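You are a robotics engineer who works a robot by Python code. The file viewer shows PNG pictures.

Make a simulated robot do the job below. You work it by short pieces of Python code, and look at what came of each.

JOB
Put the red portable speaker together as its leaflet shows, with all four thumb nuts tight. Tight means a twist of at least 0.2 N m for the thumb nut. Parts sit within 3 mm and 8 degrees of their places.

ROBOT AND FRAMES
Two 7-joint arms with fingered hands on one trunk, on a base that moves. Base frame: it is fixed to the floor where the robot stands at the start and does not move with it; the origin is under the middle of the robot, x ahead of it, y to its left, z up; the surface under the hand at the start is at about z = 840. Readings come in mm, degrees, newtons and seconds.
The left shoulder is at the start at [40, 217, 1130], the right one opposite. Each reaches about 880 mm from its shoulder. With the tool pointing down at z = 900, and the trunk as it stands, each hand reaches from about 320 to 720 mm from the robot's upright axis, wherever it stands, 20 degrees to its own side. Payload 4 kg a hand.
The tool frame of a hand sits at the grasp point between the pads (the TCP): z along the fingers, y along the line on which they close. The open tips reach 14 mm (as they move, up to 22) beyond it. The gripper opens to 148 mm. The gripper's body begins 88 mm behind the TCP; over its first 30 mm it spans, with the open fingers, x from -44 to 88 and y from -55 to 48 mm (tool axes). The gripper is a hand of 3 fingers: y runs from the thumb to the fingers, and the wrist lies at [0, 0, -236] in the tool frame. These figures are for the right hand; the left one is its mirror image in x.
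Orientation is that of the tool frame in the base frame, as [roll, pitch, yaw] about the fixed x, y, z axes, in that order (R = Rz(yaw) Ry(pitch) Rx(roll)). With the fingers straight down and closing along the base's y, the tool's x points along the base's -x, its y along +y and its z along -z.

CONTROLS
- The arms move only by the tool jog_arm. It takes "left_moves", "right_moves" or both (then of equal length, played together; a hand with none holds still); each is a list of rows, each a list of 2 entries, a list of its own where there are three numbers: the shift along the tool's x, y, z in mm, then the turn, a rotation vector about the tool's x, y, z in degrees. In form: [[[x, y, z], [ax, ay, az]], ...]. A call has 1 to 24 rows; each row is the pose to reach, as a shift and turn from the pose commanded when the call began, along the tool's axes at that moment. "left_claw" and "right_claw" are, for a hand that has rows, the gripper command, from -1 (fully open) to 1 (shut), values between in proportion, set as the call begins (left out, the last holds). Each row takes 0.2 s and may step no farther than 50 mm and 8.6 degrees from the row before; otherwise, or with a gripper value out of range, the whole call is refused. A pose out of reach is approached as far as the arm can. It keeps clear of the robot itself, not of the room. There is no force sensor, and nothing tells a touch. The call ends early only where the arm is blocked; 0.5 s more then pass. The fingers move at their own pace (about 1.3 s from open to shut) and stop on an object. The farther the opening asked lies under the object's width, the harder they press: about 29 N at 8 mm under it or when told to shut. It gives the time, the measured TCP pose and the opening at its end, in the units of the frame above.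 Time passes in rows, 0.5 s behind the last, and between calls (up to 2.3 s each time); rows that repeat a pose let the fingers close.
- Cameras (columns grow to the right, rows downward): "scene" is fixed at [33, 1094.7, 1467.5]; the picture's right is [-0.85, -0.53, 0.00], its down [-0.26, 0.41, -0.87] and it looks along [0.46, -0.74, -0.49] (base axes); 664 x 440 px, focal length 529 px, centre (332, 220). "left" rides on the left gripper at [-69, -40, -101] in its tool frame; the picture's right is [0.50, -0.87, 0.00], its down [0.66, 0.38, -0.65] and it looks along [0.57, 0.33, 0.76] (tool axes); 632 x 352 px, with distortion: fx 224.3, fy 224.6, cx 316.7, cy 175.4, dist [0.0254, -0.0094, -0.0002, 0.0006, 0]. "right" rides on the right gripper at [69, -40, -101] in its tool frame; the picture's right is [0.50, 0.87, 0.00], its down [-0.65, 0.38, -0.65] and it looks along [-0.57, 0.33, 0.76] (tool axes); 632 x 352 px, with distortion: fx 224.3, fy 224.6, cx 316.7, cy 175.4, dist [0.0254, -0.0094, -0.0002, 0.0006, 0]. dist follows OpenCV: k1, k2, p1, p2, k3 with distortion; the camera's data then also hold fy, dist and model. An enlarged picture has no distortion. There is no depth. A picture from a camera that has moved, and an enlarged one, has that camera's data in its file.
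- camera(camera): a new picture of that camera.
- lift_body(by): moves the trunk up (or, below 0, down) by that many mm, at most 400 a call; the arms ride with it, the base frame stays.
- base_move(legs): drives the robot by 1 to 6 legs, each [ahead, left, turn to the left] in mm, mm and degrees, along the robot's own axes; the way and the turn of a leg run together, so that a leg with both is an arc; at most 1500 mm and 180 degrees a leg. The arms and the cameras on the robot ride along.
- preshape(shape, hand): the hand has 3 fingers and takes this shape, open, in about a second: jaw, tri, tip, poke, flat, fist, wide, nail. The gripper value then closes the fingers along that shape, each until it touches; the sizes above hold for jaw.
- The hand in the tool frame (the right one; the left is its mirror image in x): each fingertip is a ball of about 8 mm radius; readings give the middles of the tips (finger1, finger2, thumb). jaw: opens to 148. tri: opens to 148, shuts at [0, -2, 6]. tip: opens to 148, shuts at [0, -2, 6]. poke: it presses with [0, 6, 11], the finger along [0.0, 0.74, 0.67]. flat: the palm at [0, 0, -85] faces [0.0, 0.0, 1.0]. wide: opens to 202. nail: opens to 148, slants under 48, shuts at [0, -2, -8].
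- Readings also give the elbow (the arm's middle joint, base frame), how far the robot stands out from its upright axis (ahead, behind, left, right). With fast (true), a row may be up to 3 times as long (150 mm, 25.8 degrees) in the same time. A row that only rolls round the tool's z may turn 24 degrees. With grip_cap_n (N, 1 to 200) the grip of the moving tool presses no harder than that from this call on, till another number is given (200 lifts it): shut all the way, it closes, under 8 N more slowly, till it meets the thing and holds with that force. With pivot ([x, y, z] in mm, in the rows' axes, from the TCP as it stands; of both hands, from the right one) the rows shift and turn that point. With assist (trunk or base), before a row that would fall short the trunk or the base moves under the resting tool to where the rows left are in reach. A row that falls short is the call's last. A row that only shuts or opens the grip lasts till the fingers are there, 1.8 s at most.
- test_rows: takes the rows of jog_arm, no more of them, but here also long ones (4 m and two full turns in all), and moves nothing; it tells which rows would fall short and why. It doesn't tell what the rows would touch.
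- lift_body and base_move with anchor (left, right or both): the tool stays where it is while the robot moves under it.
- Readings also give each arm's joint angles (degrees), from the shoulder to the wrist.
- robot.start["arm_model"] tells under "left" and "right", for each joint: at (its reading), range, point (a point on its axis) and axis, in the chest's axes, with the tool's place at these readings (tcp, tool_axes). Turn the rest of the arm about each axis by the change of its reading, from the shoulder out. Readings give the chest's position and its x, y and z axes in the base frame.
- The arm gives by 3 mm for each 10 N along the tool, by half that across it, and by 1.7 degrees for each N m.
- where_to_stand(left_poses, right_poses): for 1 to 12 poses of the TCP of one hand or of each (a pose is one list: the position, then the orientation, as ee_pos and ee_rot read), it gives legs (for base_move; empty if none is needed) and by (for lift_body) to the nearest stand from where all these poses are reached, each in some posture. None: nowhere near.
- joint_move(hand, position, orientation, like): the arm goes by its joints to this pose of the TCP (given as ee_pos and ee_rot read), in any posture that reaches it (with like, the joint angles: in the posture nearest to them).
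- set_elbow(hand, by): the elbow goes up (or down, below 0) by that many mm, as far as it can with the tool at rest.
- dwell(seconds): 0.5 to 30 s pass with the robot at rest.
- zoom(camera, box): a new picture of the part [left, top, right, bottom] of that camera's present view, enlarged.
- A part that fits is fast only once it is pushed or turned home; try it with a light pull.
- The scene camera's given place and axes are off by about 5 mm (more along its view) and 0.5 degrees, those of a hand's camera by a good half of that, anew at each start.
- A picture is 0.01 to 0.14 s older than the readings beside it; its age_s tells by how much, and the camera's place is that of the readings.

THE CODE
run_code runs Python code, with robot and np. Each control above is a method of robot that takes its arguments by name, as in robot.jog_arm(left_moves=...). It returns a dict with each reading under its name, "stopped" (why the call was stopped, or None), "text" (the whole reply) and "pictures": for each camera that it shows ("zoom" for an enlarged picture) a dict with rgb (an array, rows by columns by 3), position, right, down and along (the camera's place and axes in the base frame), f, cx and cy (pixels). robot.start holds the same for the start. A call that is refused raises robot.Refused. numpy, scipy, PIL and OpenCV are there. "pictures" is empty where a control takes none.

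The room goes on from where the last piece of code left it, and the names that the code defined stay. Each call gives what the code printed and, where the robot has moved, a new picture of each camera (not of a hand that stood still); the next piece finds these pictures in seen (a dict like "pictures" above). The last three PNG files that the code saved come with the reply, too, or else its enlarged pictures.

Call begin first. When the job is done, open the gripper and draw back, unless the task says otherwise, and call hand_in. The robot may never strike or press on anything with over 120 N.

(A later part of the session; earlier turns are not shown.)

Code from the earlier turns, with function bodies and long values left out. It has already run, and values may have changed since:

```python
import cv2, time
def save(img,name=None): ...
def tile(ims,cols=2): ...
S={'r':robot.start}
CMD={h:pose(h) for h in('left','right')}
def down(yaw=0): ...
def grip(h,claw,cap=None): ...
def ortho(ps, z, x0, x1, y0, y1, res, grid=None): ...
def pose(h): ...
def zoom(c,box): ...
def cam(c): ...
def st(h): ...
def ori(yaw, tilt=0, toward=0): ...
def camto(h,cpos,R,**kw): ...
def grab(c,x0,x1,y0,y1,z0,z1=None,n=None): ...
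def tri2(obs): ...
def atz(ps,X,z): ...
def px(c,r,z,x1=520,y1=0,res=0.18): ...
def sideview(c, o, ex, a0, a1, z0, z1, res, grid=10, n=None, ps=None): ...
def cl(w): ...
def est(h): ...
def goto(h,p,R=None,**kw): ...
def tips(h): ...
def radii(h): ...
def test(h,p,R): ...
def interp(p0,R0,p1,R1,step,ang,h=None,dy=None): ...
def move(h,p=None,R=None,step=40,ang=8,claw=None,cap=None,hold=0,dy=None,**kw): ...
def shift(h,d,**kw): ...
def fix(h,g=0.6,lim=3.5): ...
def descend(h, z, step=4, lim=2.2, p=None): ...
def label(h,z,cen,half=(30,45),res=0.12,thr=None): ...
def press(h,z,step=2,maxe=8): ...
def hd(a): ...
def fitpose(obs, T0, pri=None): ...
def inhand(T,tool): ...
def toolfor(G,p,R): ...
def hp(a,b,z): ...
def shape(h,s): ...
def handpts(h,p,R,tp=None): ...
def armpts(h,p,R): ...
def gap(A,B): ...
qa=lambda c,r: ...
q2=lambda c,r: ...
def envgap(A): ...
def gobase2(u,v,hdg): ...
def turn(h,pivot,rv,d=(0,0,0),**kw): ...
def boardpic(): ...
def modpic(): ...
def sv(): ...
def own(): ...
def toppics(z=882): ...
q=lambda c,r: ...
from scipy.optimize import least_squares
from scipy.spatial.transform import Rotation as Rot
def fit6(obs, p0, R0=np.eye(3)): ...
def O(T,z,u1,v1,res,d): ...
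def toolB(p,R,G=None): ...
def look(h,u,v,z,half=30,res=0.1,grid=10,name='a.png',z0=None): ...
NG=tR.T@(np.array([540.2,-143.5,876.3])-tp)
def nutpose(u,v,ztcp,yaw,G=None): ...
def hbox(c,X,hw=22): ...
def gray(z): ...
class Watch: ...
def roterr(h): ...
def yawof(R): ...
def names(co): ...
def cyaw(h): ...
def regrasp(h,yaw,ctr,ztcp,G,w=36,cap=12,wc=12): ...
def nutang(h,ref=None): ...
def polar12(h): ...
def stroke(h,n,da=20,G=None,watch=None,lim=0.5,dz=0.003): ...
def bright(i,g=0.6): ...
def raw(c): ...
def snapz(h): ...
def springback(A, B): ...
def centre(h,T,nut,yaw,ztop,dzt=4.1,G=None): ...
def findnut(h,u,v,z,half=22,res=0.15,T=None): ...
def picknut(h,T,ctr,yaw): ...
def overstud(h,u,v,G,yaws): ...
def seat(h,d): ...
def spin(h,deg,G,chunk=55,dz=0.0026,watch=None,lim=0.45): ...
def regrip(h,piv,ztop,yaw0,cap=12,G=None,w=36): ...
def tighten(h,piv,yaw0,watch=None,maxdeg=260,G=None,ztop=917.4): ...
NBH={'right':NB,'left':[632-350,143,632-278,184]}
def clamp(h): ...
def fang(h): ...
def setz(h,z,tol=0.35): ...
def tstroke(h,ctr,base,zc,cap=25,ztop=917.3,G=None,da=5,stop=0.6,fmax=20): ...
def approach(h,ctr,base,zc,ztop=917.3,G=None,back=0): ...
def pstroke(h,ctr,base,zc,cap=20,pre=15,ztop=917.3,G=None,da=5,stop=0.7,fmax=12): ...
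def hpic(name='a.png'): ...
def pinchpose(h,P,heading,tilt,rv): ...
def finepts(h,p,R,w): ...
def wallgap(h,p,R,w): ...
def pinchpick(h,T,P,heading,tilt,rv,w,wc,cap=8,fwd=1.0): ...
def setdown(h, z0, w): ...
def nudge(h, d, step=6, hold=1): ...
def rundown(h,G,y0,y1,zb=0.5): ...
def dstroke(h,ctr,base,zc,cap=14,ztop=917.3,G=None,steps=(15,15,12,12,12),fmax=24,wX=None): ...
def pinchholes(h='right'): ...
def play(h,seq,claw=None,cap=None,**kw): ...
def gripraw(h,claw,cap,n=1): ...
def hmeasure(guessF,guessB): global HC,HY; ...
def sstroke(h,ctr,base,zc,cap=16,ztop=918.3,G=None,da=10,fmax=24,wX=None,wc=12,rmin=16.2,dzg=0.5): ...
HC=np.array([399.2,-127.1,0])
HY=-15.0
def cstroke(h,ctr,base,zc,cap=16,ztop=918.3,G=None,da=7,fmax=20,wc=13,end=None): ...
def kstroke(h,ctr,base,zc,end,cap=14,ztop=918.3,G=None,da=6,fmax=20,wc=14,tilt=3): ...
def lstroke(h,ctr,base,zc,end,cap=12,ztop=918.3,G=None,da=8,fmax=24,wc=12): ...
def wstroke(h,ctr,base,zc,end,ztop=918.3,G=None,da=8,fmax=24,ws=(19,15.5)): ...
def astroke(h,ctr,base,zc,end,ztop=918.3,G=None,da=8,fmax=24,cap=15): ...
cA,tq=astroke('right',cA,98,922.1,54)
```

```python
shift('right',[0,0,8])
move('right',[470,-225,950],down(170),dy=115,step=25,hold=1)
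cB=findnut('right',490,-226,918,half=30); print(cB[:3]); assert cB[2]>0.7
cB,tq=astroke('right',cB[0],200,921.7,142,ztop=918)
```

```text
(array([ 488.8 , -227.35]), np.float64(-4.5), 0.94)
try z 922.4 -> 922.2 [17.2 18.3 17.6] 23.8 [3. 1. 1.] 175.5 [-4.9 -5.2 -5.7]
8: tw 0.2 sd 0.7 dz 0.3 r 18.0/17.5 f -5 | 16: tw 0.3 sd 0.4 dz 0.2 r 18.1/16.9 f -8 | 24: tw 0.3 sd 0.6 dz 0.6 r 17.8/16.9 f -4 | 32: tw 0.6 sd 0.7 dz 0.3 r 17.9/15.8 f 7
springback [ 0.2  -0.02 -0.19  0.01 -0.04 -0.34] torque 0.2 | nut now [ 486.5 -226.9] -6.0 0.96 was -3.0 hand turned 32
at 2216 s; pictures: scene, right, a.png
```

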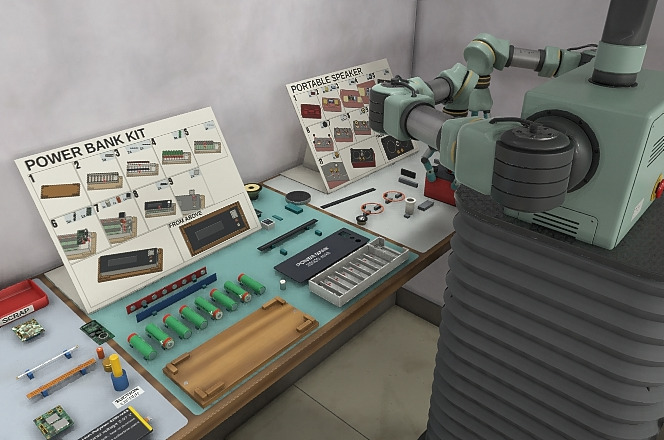

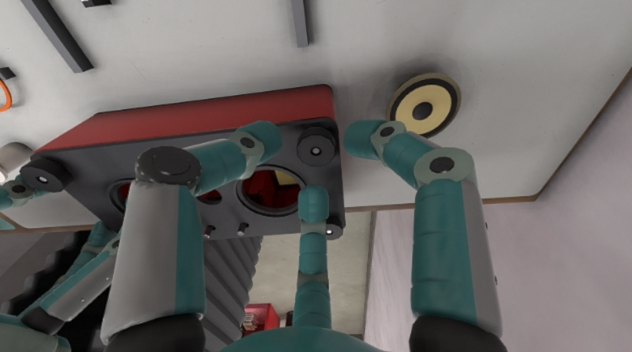

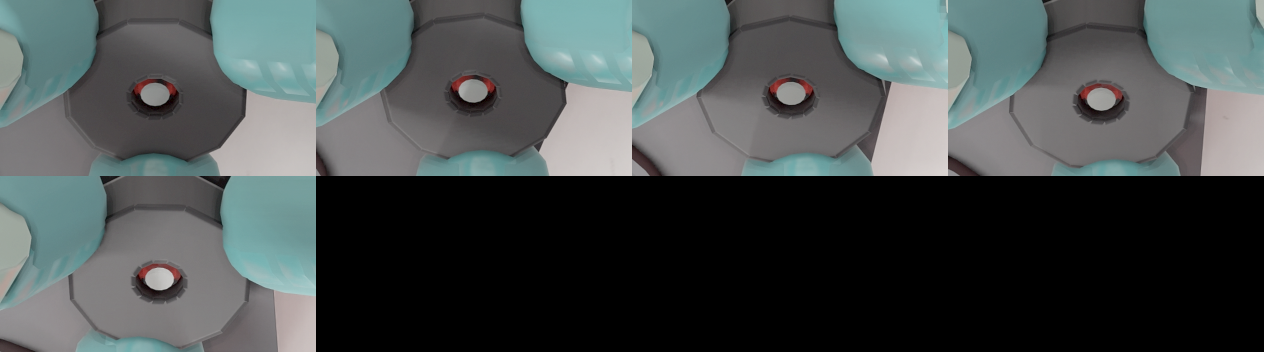

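```python
grip('left',cl(70),cap=12); shift('left',[0,0,45],step=10)
move('left',[440,200,1030],down(120),claw=-1,step=35)
move('left',[440,400,1060],ori(120,15,-90),step=40)
shift('right',[0,0,30],step=15)
move('right',[432,-215,975],down(90),claw=-1,hold=1,step=30); fix('right')
hmeasure((396,-229),(487,-227))
hpic('b.png')
move('right',[500,60,960],down(60),step=35,hold=1); fix('right'); st('right')
Tg=grab('right',490,580,20,190,839,860)
save(bright(ortho(Tg,851,440,590,10,240,0.22,grid=10),0.8),'a.png'); print(Tg[0]['position'])
```

```text
HC [ 439.6 -126.8    0. ] HY 1.4 dist 91.6 RF (array([ 396.3, -229. ]), np.float64(-6.0), 0.95) rel -7.4 RB (array([ 487.9, -226.7]), np.float64(-6.0), 0.95) rel -7.4
right pos [499.96  59.52 961.  ] yaw 60.0 err [ 0.04 -0.06  0.76] [ 0.06  0.06 -0.02] open 147.2 j [79.9, 31.7, -71.6, 109.3, -142.7, 132.3, 56.8] elb [ 399. -196. 1130.]
[ 497.48  -23.6  1060.61]
at 2231 s; pictures: scene, right, left, b.png, a.png
```

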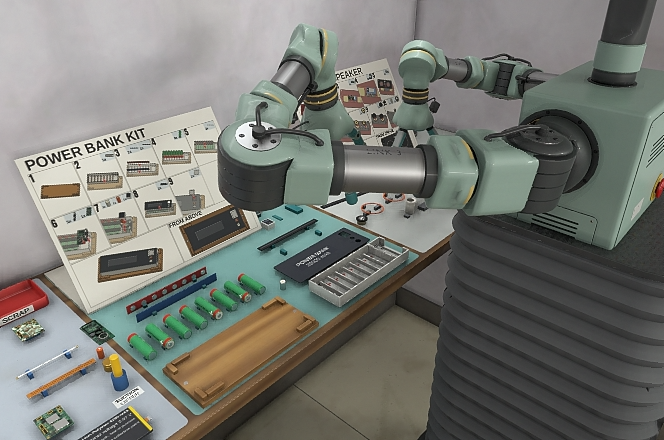

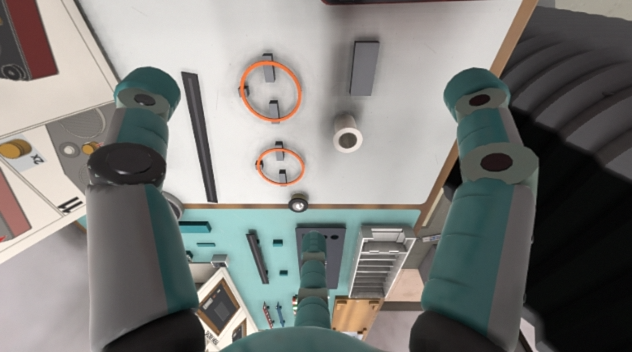

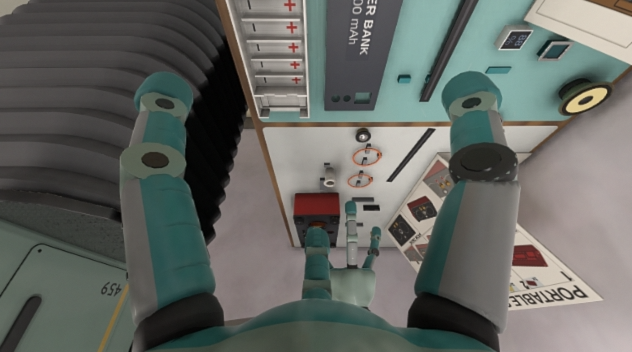

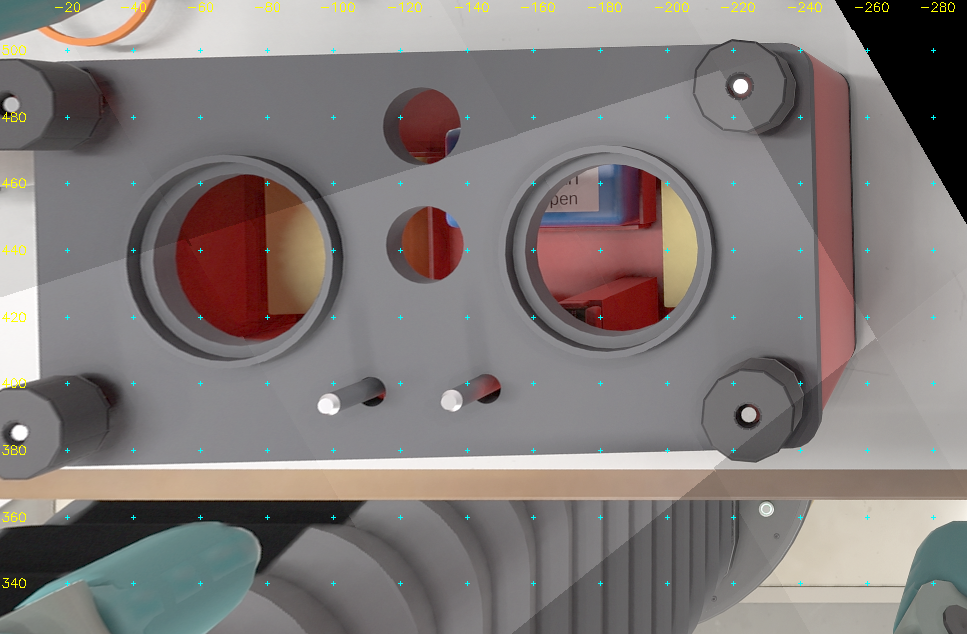

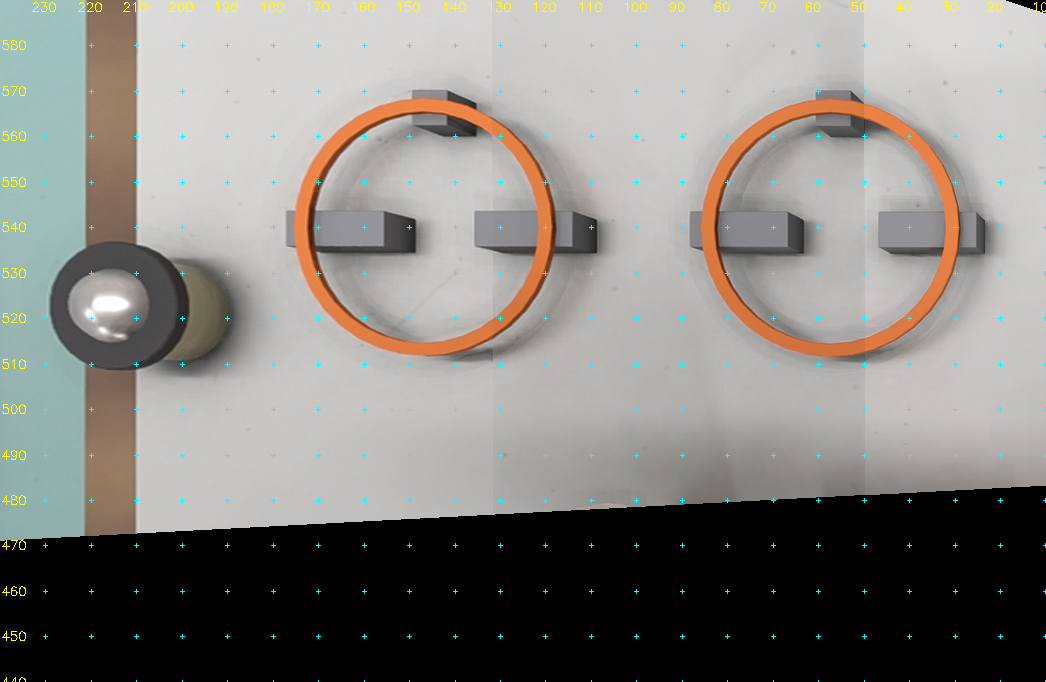

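```python
def orange(im):
    im=im.astype(np.float32); return np.clip((im[...,0]-im[...,2])/(im[...,0]+10),0,1)
def circfit(P):
    A=np.c_[2*P,np.ones(len(P))]; x=np.linalg.lstsq(A,(P**2).sum(1),rcond=None)[0]; c=x[:2]; r=np.sqrt(x[2]+c@c)
    s=least_squares(lambda x:np.linalg.norm(P-x[:2],axis=1)-x[2],np.r_[c,r],loss='cauchy',f_scale=0.15)
    return s.x[:2],s.x[2],float(np.mean(np.abs(s.fun)<0.3))
def findgasket(T,u,v,z,half=40,res=0.12):
    im=ortho(T,z,u-half,u+half,v-half,v+half,res); m=cv2.GaussianBlur(orange(im),(0,0),1)
    lv=0.5*np.percentile(m[m>0.3],70)
    ys,xs=np.nonzero(m>lv); c,r,_=circfit(np.c_[u+half-ys*res,v+half-xs*res][::7])
    Po=[];Pi=[]
    for a in np.radians(np.arange(0,360,3)):
        e=np.array([np.cos(a),np.sin(a)]); rr=np.arange(r-4,r+4,0.04); P=c+rr[:,None]*e
        val=cv2.remap(m,((v+half-P[:,1])/res).astype(np.float32)[None],((u+half-P[:,0])/res).astype(np.float32)[None],cv2.INTER_LINEAR)[0]
        k=np.nonzero(val>lv)[0]
        if len(k)>45: Po.append(P[k[-1]]); Pi.append(P[k[0]])
    o=circfit(np.array(Po)); i=circfit(np.array(Pi))
    return (o[0]+i[0])/2,round(2*o[1],2),round(2*i[1],2),len(Po),im
g1=findgasket(Tg,540,57,851); g2=findgasket(Tg,540,146.5,851); print(g1[:4],g2[:4],Tg[0]['position'])
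move('right',[540,57.3,905],down(150),claw=cl(76),cap=8,hold=1,step=25); fix('right'); st('right')
Tg2=grab('right',505,575,22,92,845,856)
g1b=findgasket(Tg2,540,57,851); print(g1b[:4],Tg2[0]['position'],Tg2[0]['tool'][0])
print(tri2([(Tg,np.r_[g1[0],851]),(Tg2,np.r_[g1b[0],851])]))
save(bright(g1b[4],0.8),'a.png')
```

```text
(array([539.86,  57.25]), np.float64(56.87), np.float64(50.25), 120) (array([540.02, 146.53]), np.float64(57.19), np.float64(49.9), 120) [ 497.48  -23.6  1060.61]
right pos [541.94  58.7  904.6 ] yaw 150.2 err [1.54 0.84 0.  ] [-0.07  0.1   0.05] open 75.6 j [85.8, 30.7, -90.0, 98.5, -128.2, 107.5, -26.9] elb [ 408. -189. 1150.]
(array([541.72,  58.57]), np.float64(56.78), np.float64(49.86), 120) [ 623.88   56.24 1004.29] [540.67  58.23 904.33]
(array([540.35,  58.46, 848.26]), [0.17, 0.17])
at 2234 s; pictures: scene, right, a.png
```

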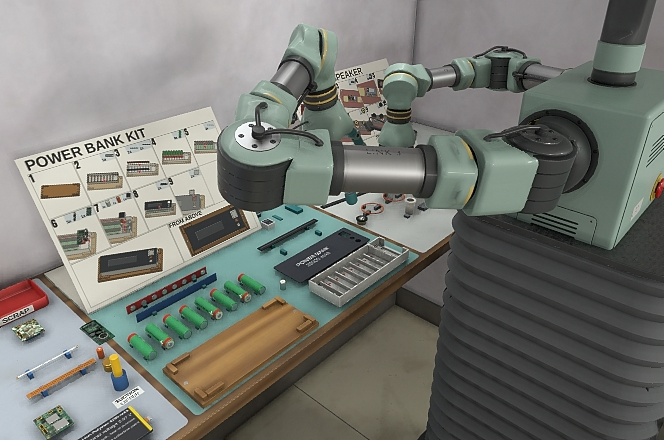

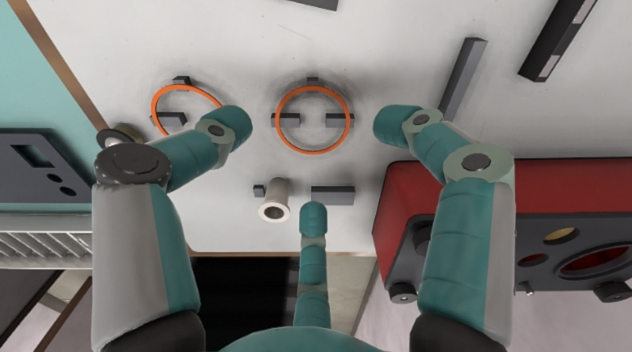

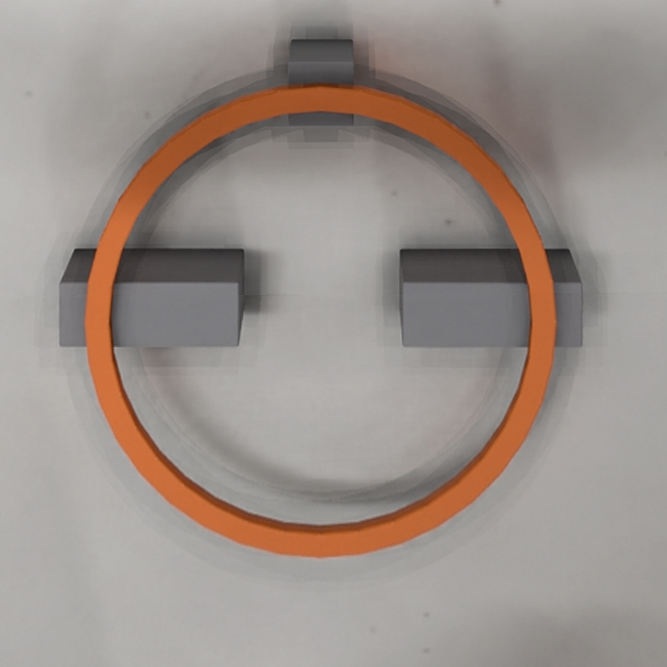

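```python
def goover(h,T,ctr,z,yaw=None,**kw):
    d=np.r_[ctr[0],ctr[1],z]-T[0]['tool'][0]
    move(h,CMD[h][0]+d,None if yaw is None else down(yaw),**kw)
goover('right',Tg2,(540.4,58.5),868,claw=cl(68),cap=6,step=15)
descend('right',857.3+CMD['right'][0][2]-868,step=3,lim=3)
print(setz('right',857.2))
grip('right',cl(52),cap=6); move('right',hold=2); st('right'); print(radii('right'),(tips('right')[:,2]).round(1))
zg0=est('right')[0][2]
shift('right',[0,0,16],step=4,hold=1); print(radii('right'))
p,R=est('right'); zg=848.6+p[2]-zg0
Th=grab('right',p[0]-35,p[0]+35,p[1]-35,p[1]+35,zg-3,zg+3); g=findgasket(Th,p[0],p[1],zg); print(g[:4],Th[0]['tool'][0],zg)
save(bright(g[4],0.8),'a.png')
```

```text
descended [(865.6, -0.5), (862.9, 0.7), (860.2, 1.2), (857.6, 1.0)]
857.3057012958036
right pos [540.49  56.01 858.  ] yaw 150.2 err [ 0.35 -2.12  0.59] [-0.07  0.1   0.05] open 51.8 j [80.8, 30.3, -91.2, 97.1, -130.8, 103.0, -25.2] elb [ 402. -186. 1125.]
[33.3 34.3 33. ] [852.3 851.9 851.8]
[33.3 34.3 33.9]
(array([544.29,  58.17]), np.float64(41.58), np.float64(33.92), 114) [539.77  58.78 873.4 ] 864.5896592084249
at 2242 s; pictures: scene, right, a.png
```

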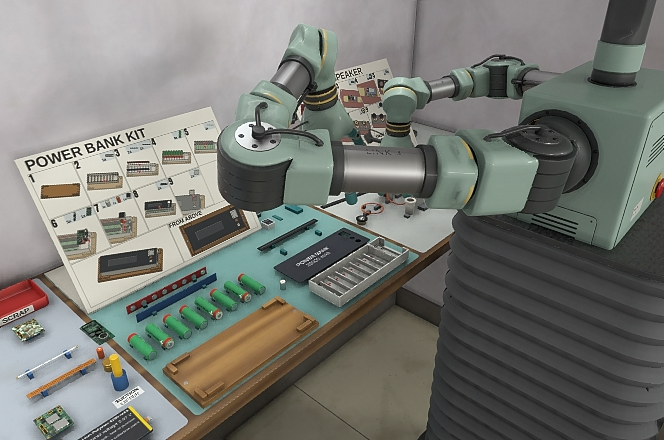

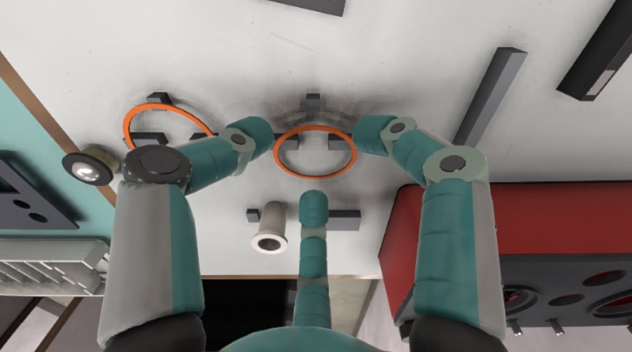

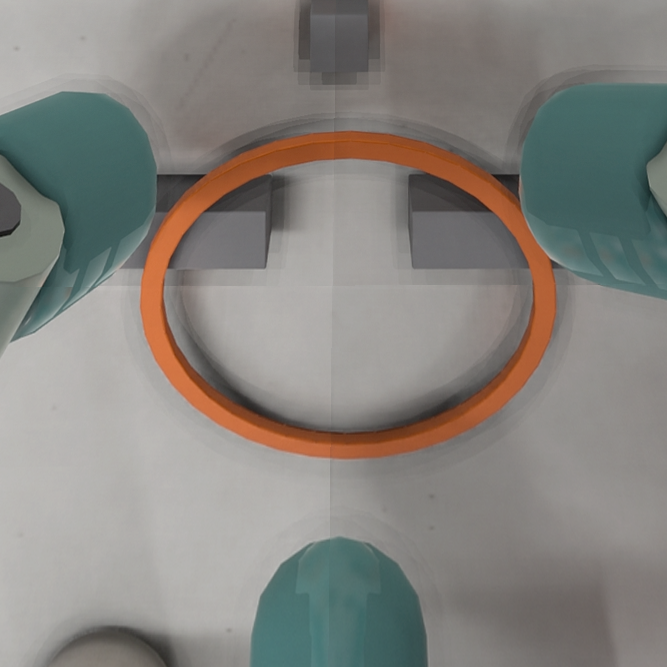

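```python
def ringpts(T,u,v,z,half=42,res=0.12):
    im=ortho(T,z,u-half,u+half,v-half,v+half,res); m=cv2.GaussianBlur(orange(im),(0,0),1)
    ys,xs=np.nonzero(m>0.42); P=np.c_[u+half-ys*res,v+half-xs*res,np.full(len(xs),z)]
    c=P.mean(0); a=np.degrees(np.arctan2(P[:,1]-v,P[:,0]-u))//6
    Q=[P[a==k].mean(0) for k in np.unique(a) if (a==k).sum()>150]
    return T[0]['position'],np.array(Q),im
def ringfit(views,c0,R0=27.1):
    def f(x):
        n=Rot.from_rotvec([x[3],x[4],0]).apply([0,0,1]); out=[]
        for cpos,Q in views:
            d=Q-cpos; t=((x[:3]-cpos)@n)/(d@n); X=cpos+d*t[:,None]; out+=list(np.linalg.norm(X-x[:3],axis=1)-R0)
        return np.array(out)
    best=None
    for s0 in ([0,0],[0,-0.3],[0,0.3]):
        s=least_squares(f,np.r_[c0,s0],loss='cauchy',f_scale=0.3)
        if best is None or s.cost<best.cost-0.05: best=s
    return best.x[:3].round(2),np.degrees(best.x[3:]).round(1),round(best.cost,2)
va=ringpts(Th,544,58,864.6)[:2]
shift('right',[0,0,40],step=15,claw=cl(76),cap=6)
move('right',[535,58.3,915],down(-30),ang=12,dy=-180)
pG,RG=pinchpose('right',[527,58.3,849.8],0,10,43.4); print(pG,test('right',pG,RG))
move('right',pG+[0,0,28],RG,hold=1); fix('right'); st('right')
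Tq=grab('right',495,570,22,95,839,860)
cpos,Q,im=ringpts(Tq,533,58,849); print(ringfit([va,(cpos,Q)],[533,58,849]),Tq[0]['tool'][0]); save(bright(im,0.8),'a.png')
```

```text
[547.24  58.3  859.97] every row is in reach
right fingertips at the last pose, as now bent (base frame): [[535.0, 5.0, 850.0], [595.0, -46.0, 862.0], [521.0, -74.0, 850.0]]
right pos [548.86  58.6  888.4 ] yaw -29.8 err [0.91 0.61 0.27] [ 0.04 -0.06 -0.06] open 75.8 j [70.2, 31.3, -71.9, 107.0, -156.0, 121.6, 148.1] elb [ 384. -195. 1073.]
(array([530.85,  57.13, 847.5 ]), array([ -0. , -15.4]), np.float64(0.29)) [548.42  57.78 888.23]
at 2247 s; pictures: scene, right, a.png
```

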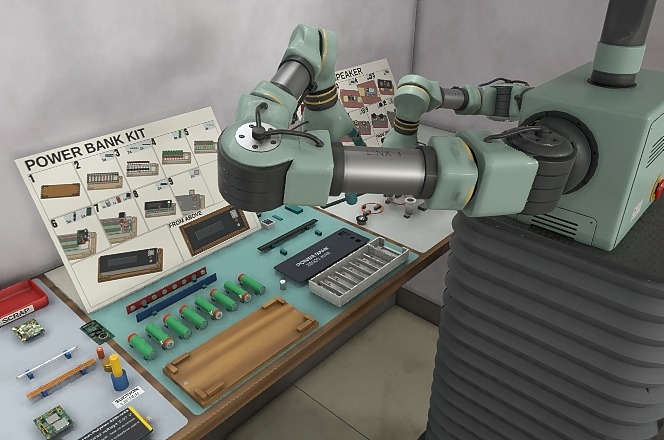

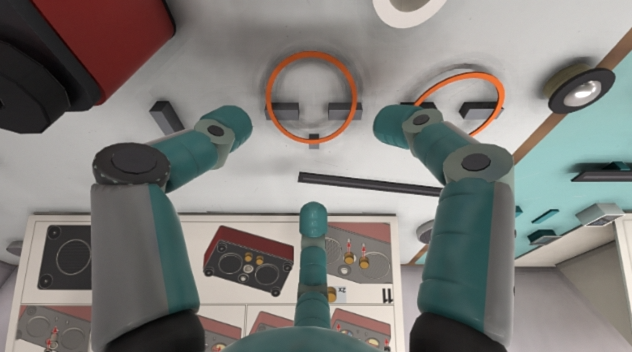

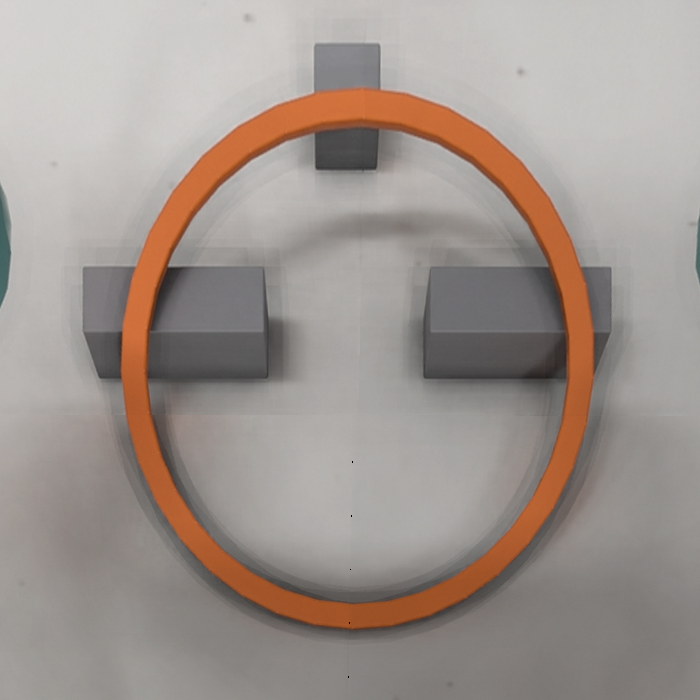

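```python
import inspect
print(pose('right'), HC, HY)
```

```text
(array([548.86,  58.6 , 888.4 ]), array([[-0.85,  0.5 ,  0.18],
       [ 0.5 ,  0.86,  0.  ],
       [-0.15,  0.09, -0.98]])) [ 439.56 -126.78    0.  ] 1.438347257921384
at 2247 s; pictures: none, as the robot has not moved
```

```python
T,im=look('right',531,57,848,half=50,res=0.14,name='a.png')
save(cam('right')['rgb'],'b.png')
```

```text
at 2247 s; pictures: a.png, b.png
```

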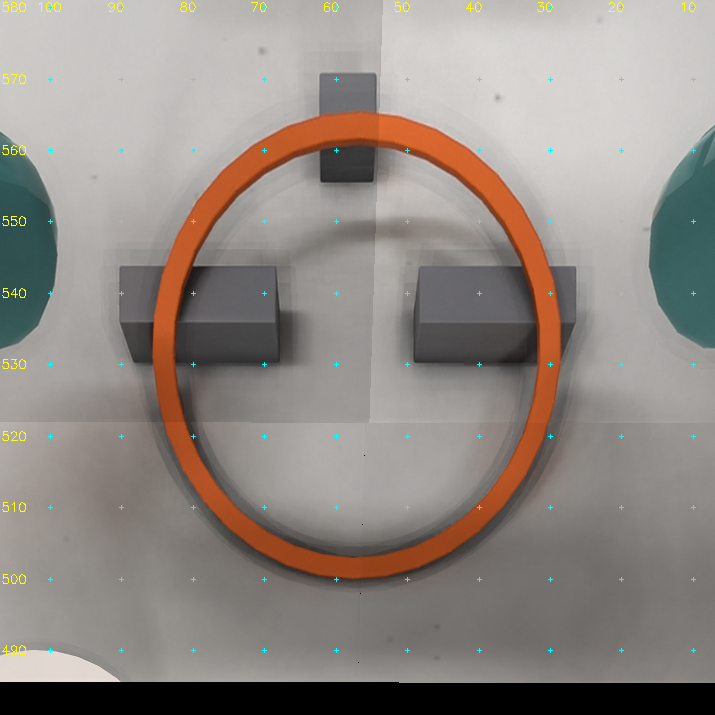

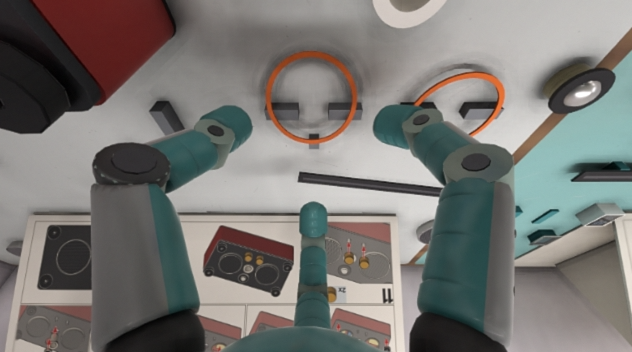

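```python
pG,RG=pinchpose('right',[528,57.3,849.8],0,10,43.4)
off=CMD['right'][0]-T[0]['tool'][0]; print(off, pG)
move('right',pG+off+[0,0,8],RG,step=10,hold=1)
descend('right',pG[2]+off[2]+0.5,step=2,lim=3.2)
print(est('right')[0], tips('right').round(1), radii('right'))
save(bright(zoom('right',[200,40,440,200])['rgb']),'a.png')
```

```text
[-0.47  0.21 -0.1 ] [548.24  57.3  859.97]
descended [(866.0, -0.1), (864.1, 0.8), (862.2, 0.6), (860.4, -0.2)]
[547.92  56.89 859.81] [[526.5  97.4 850.1]
 [594.1  57.2 862. ]
 [526.5  16.8 849.5]] [46.  46.2 46.2]
at 2251 s; pictures: scene, right, a.png
```

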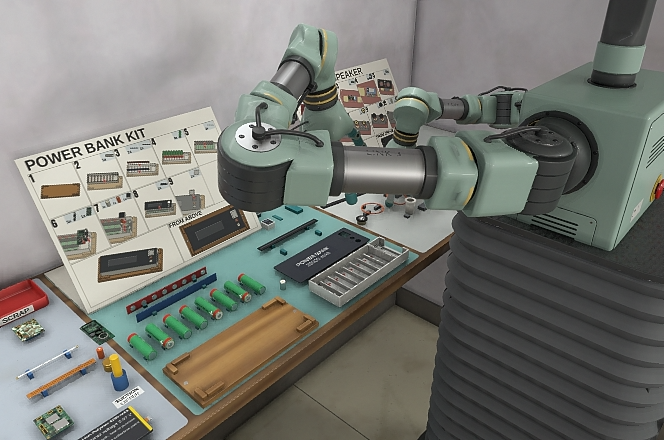

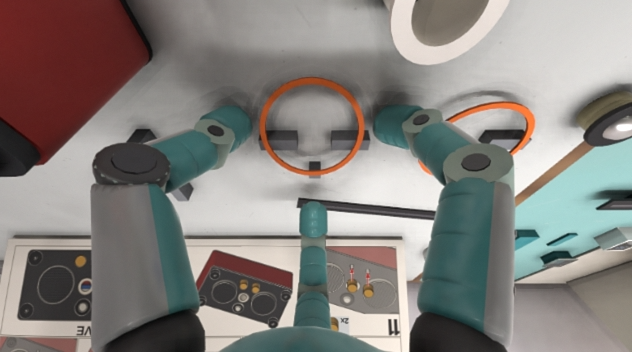

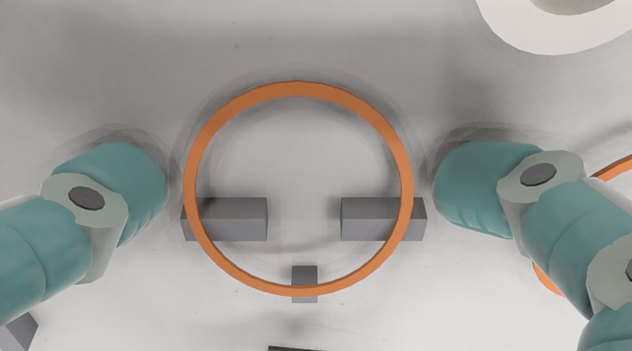

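```python
grip('right',cl(68),cap=4); move('right',hold=2)
print(radii('right'))
z1=bright(zoom('right',[200,40,440,200])['rgb'])
grip('right',cl(58),cap=4); move('right',hold=3)
print(est('right')[0], tips('right').round(1), radii('right'), fang('right').round())
z2=bright(zoom('right',[200,40,440,200])['rgb'])
save(tile([z1,z2],1),'a.png')
```

```text
[41.7 42.1 42.1]
[547.65  57.03 860.11] [[530.1  92.3 850.6]
 [580.5  56.7 860.5]
 [530.   25.  849.4]] [39.6 32.3 37.9] [1. 2. 1.]
at 2255 s; pictures: scene, right, a.png
```

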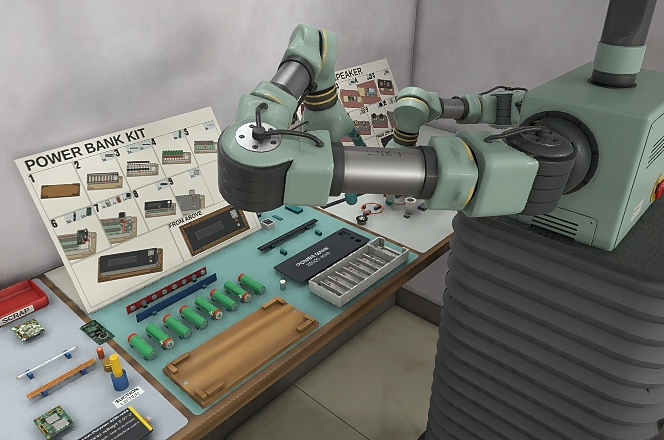

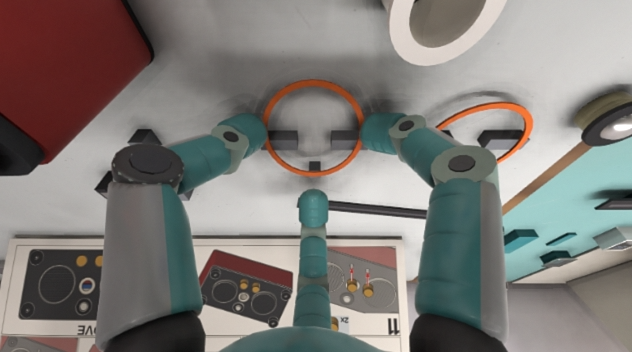

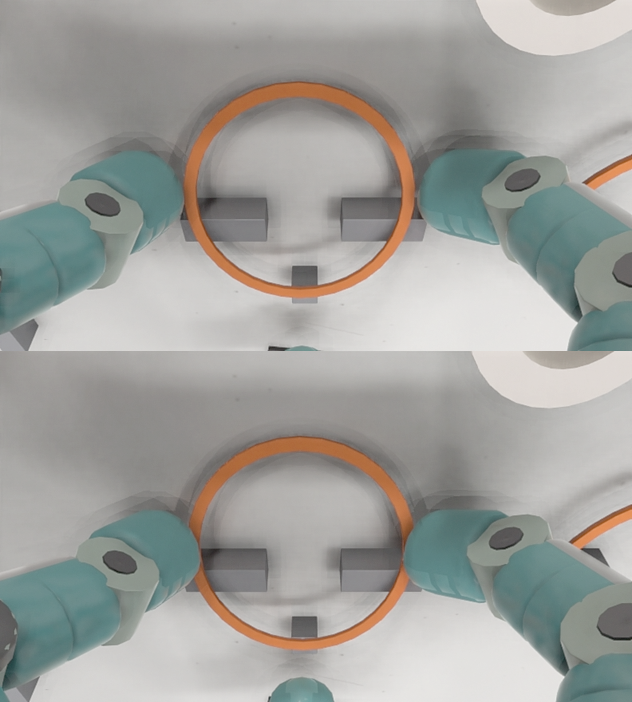

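```python
shift('right',[0,0,15],step=4,hold=1)
print(est('right')[0], tips('right').round(1), radii('right'), fang('right').round())
z2=bright(zoom('right',[200,40,440,200])['rgb'])
save(z2,'a.png')
```

```text
[547.58  57.47 875.89] [[530.5  89.7 867. ]
 [584.5  58.4 875.8]
 [530.9  26.4 866.3]] [36.4 36.1 36.8] [-1. -0. -0.]
at 2256 s; pictures: scene, right, a.png
```

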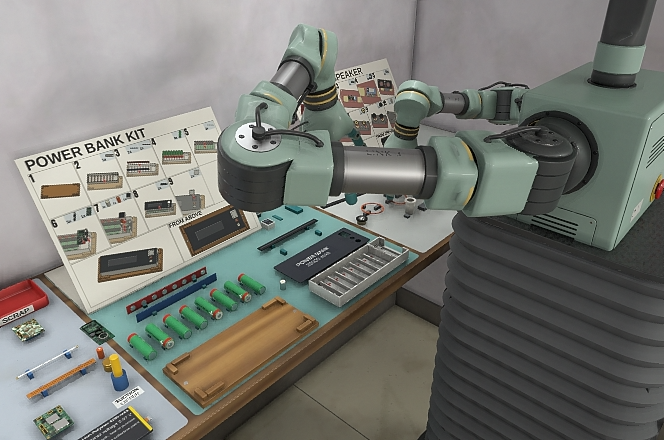

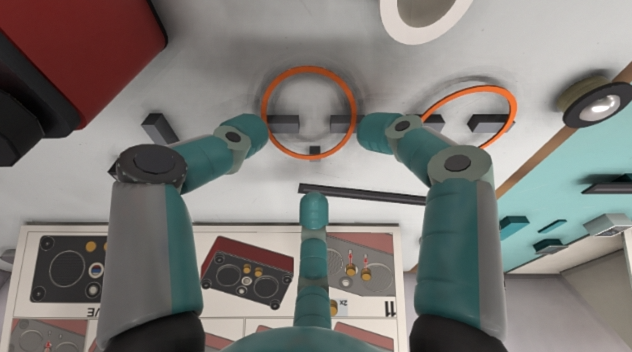

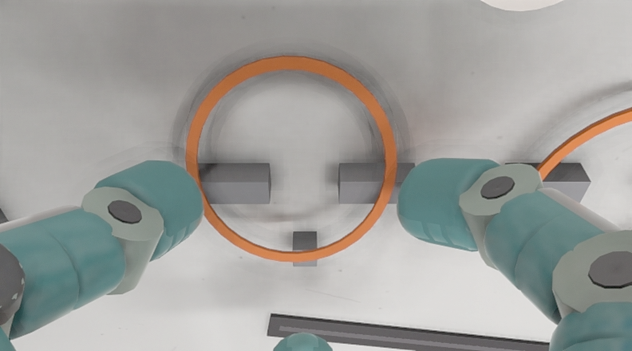

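```python
grip('right',cl(76),cap=6)
Ta=grab('right',495,570,15,95,840,856); va=ringpts(Ta,532,55,848)
move('right',[530,55,890],ori(-30,8.3,0),step=15,hold=1)
Tb=grab('right',495,570,15,95,840,856); vb=ringpts(Tb,532,55,848)
print(ringfit([va[:2],vb[:2]],[531,55,847.5]))
save(ortho(Tb,848,481,581,7,107,0.14,grid=10),'a.png'); st('right')
```

```text
(array([532.46,  55.22, 848.27]), array([  0.5, -15.8]), np.float64(2.04))
right pos [530.61  55.58 891.1 ] yaw -29.8 err [0.61 0.58 1.1 ] [ 0.22 -0.27 -0.1 ] open 74.8 j [70.1, 32.5, -71.8, 110.0, -154.9, 123.4, 148.9] elb [ 385. -198. 1077.]
at 2258 s; pictures: scene, right, a.png
```

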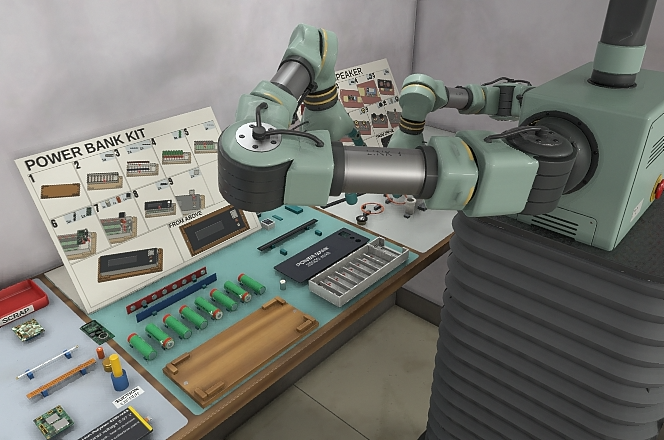

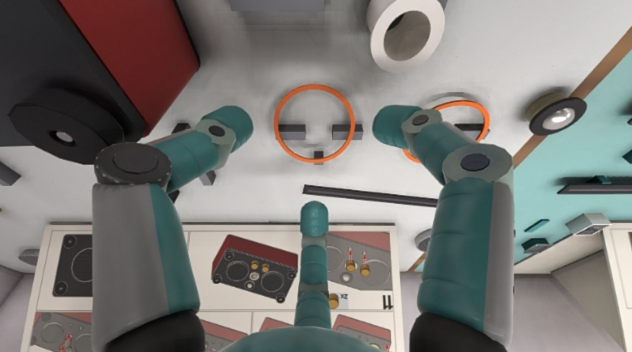

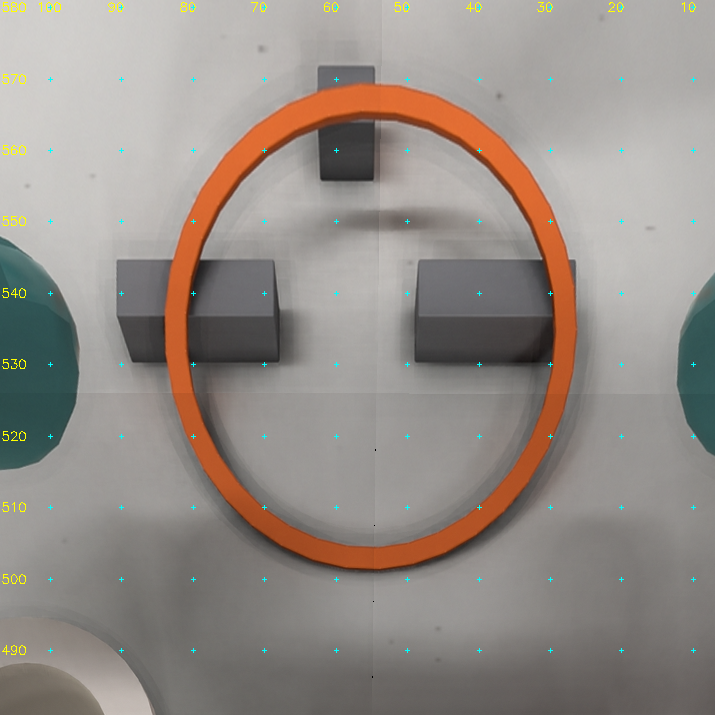

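```python
off=CMD['right'][0]-Tb[0]['tool'][0]; off[2]=0
move('right',np.array([531.2,55.2,868])+off,step=10,claw=cl(66),cap=5,hold=1)
descend('right',859.0,step=2.5,lim=3.2)
print(est('right')[0], tips('right').round(1), radii('right'))
z1=bright(zoom('right',[200,60,440,240])['rgb'])
grip('right',cl(48),cap=4); move('right',hold=3)
print(est('right')[0], tips('right').round(1), radii('right'), fang('right').round())
z2=bright(zoom('right',[200,60,440,240])['rgb'])
save(tile([z1,z2],1),'a.png')
```

```text
descended [(865.8, 0.0), (863.5, -0.5), (861.2, 0.8), (859.0, 0.1)]
[530.23  55.73 858.94] [[512.1  91.8 850.4]
 [570.9  55.7 858.7]
 [510.9  20.9 849.5]] [40.1 40.3 40.9]
[530.31  55.67 860.09] [[515.2  81.6 853.9]
 [562.5  56.2 859.2]
 [515.2  29.4 853.6]] [29.8 31.9 31.2] [-2.  0.  0.]
at 2264 s; pictures: scene, right, a.png
```

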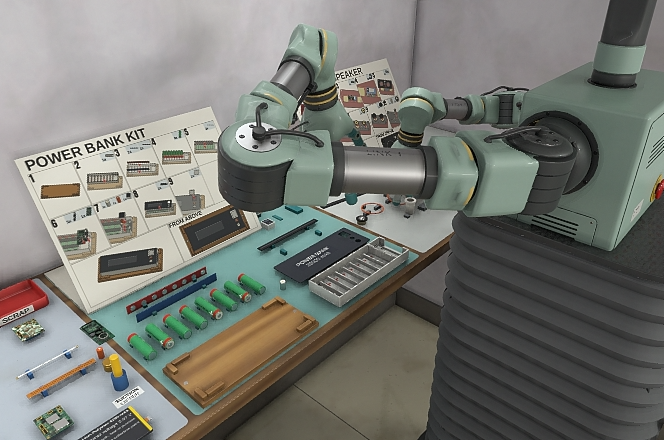

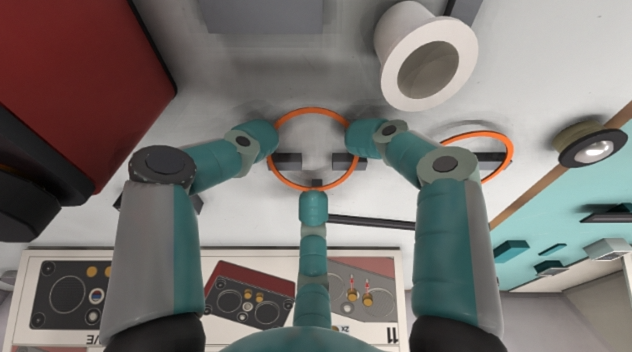

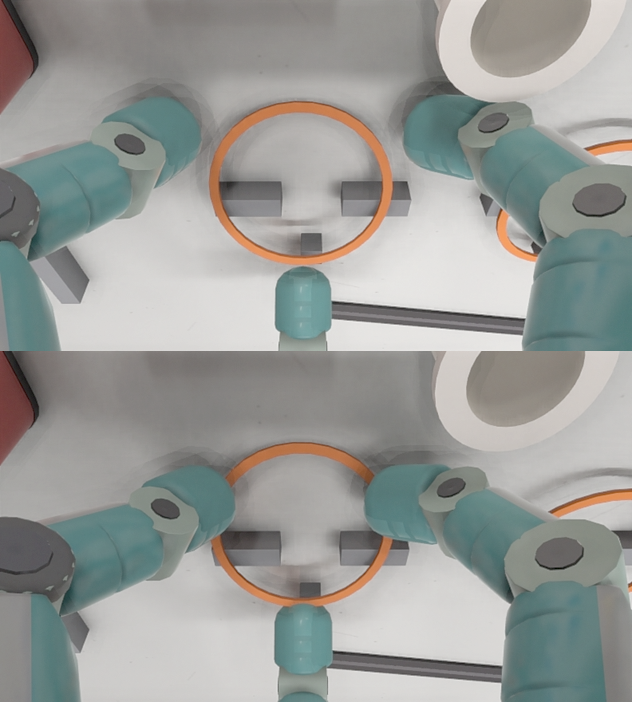

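```python
shift('right',[0,0,12],step=4,hold=1)
print(est('right')[0], tips('right').round(1), radii('right'), fang('right').round())
z2=bright(zoom('right',[200,60,440,240])['rgb'])
save(z2,'a.png')
```

```text
[530.35  56.17 871.87] [[515.6  84.2 866.2]
 [561.9  57.3 871.8]
 [515.6  28.7 865.4]] [31.8 30.8 32.1] [ 0. -1. -1.]
at 2265 s; pictures: scene, right, a.png
```

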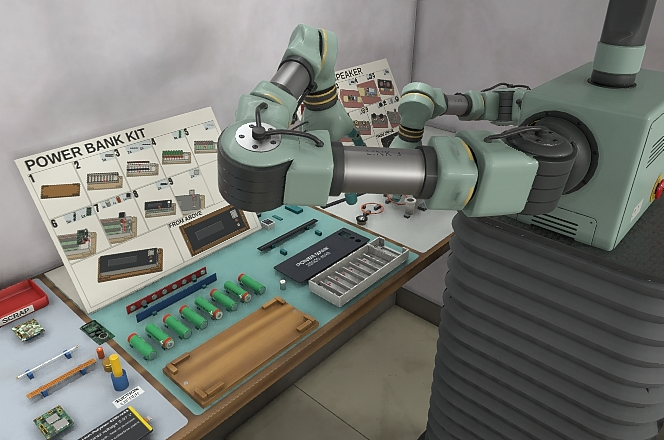

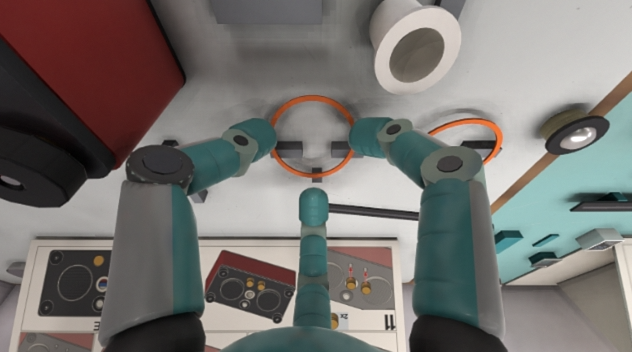

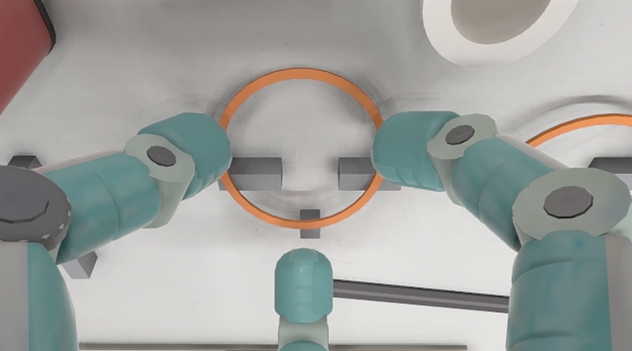

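```python
grip('right',cl(58),cap=5)
Ta=grab('right',495,570,15,95,840,856); va=ringpts(Ta,530,55,848)
print(test('right',[530,57,864],ori(-30,17,0)) if False else '')
move('right',[522,57.5,885],ori(-30,16,0),step=15,hold=1)
Tb=grab('right',495,570,15,95,840,856); vb=ringpts(Tb,530,55,848)
print(ringfit([va[:2],vb[:2]],[531,55,847.5]))
save(ortho(Tb,848,481,581,7,107,0.14,grid=10),'a.png'); st('right'); print(tips('right').round(1))
```

```text
(array([529.01,  55.87, 847.72]), array([  0.1, -14.8]), np.float64(2.4))
right pos [522.53  57.61 885.6 ] yaw -29.1 err [0.53 0.11 0.6 ] [ 0.04 -0.01 -0.1 ] open 59.7 j [68.1, 33.9, -73.3, 118.1, -162.6, 122.1, 155.1] elb [ 375. -206. 1063.]
[[506.4  90.3 875. ]
 [559.9  57.8 891.1]
 [506.6  25.9 875.7]]
at 2266 s; pictures: scene, right, a.png
```

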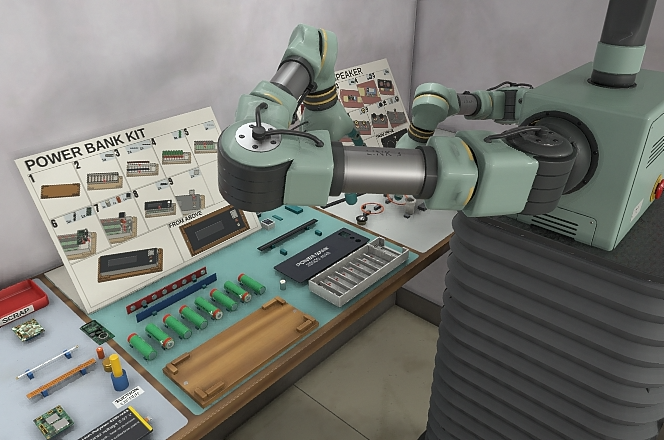

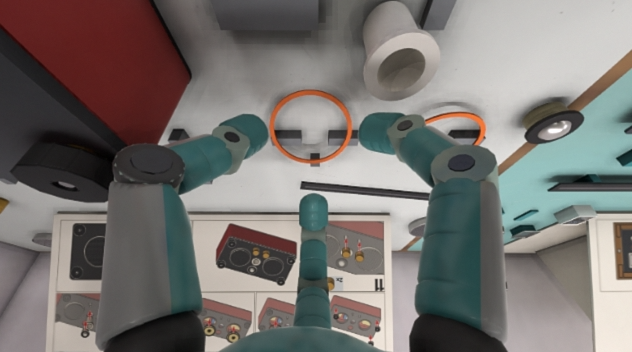

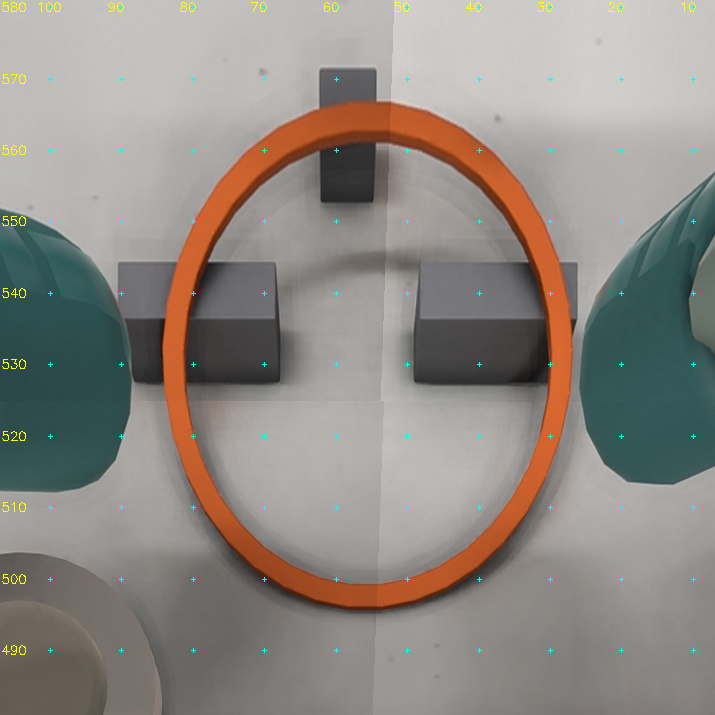

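```python
move('right',[523.5,57.0,870],ori(-30,14,0),step=8,hold=1)
z1=cam('right')['rgb']
descend('right',858.0,step=2.5,lim=3.2)
print(est('right')[0], tips('right').round(1), radii('right'), [t[2] for t in S['r']['right_fingertips']])
z2=bright(zoom('right',[200,20,480,200])['rgb'])
save(tile([z1,z2],1),'a.png')
```

```text
descended [(867.6, 0.1), (865.2, 0.7), (862.8, 1.5), (860.4, 1.0), (858.0, 2.4)]
[523.21  56.05 859.76] [[506.5  88.9 849.8]
 [560.5  57.  864.5]
 [506.3  24.7 849.7]] [36.9 37.4 37.3] [5.9, 5.0, 5.9]
at 2270 s; pictures: scene, right, a.png
```

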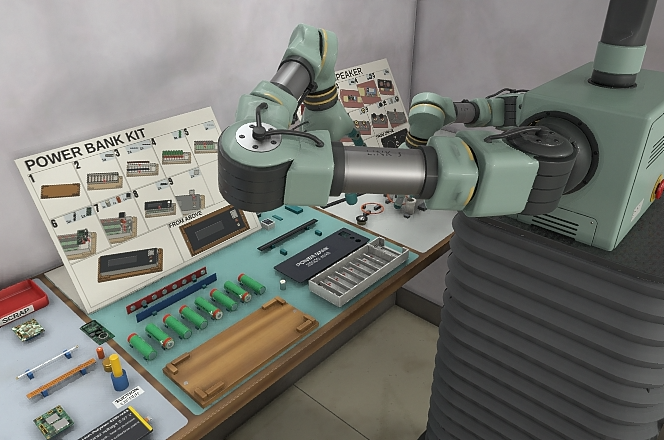

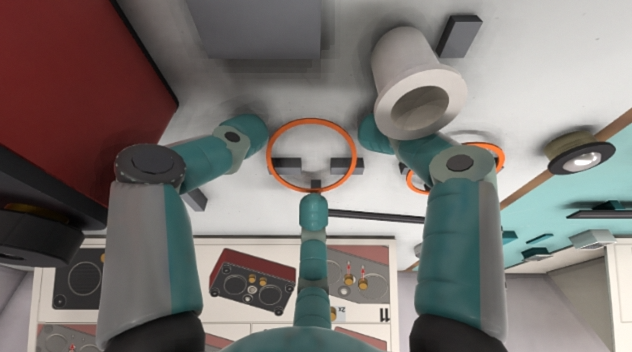

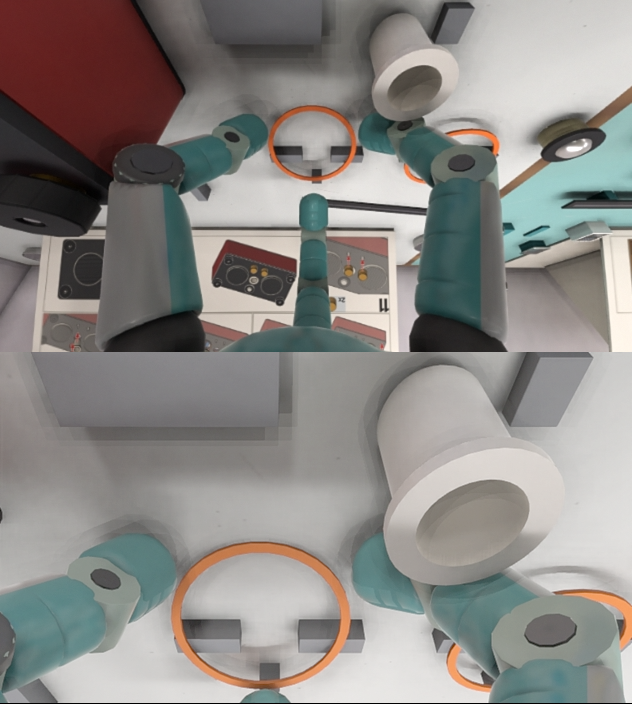

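```python
shift('right',[0,0,1.6])
ims=[]
for k in range(3):
    shift('right',[5.3,0.4,0],step=2)
    print(est('right')[0].round(1), tips('right').round(1).tolist())
    ims.append(bright(zoom('right',[230,90,410,210])['rgb']))
save(tile(ims,2),'a.png')
```

```text
[528.3  56.6 860.8] [[512.6, 90.4, 850.1], [565.9, 57.6, 864.7], [511.7, 25.1, 850.1]]
[534.5  57.9 860.6] [[517.9, 89.9, 851.3], [571.8, 58.4, 865.5], [517.6, 26.0, 850.9]]
[538.7  57.9 860.3] [[522.2, 89.7, 850.1], [576.1, 58.1, 864.3], [521.9, 25.7, 849.7]]
at 2274 s; pictures: scene, right, a.png
```

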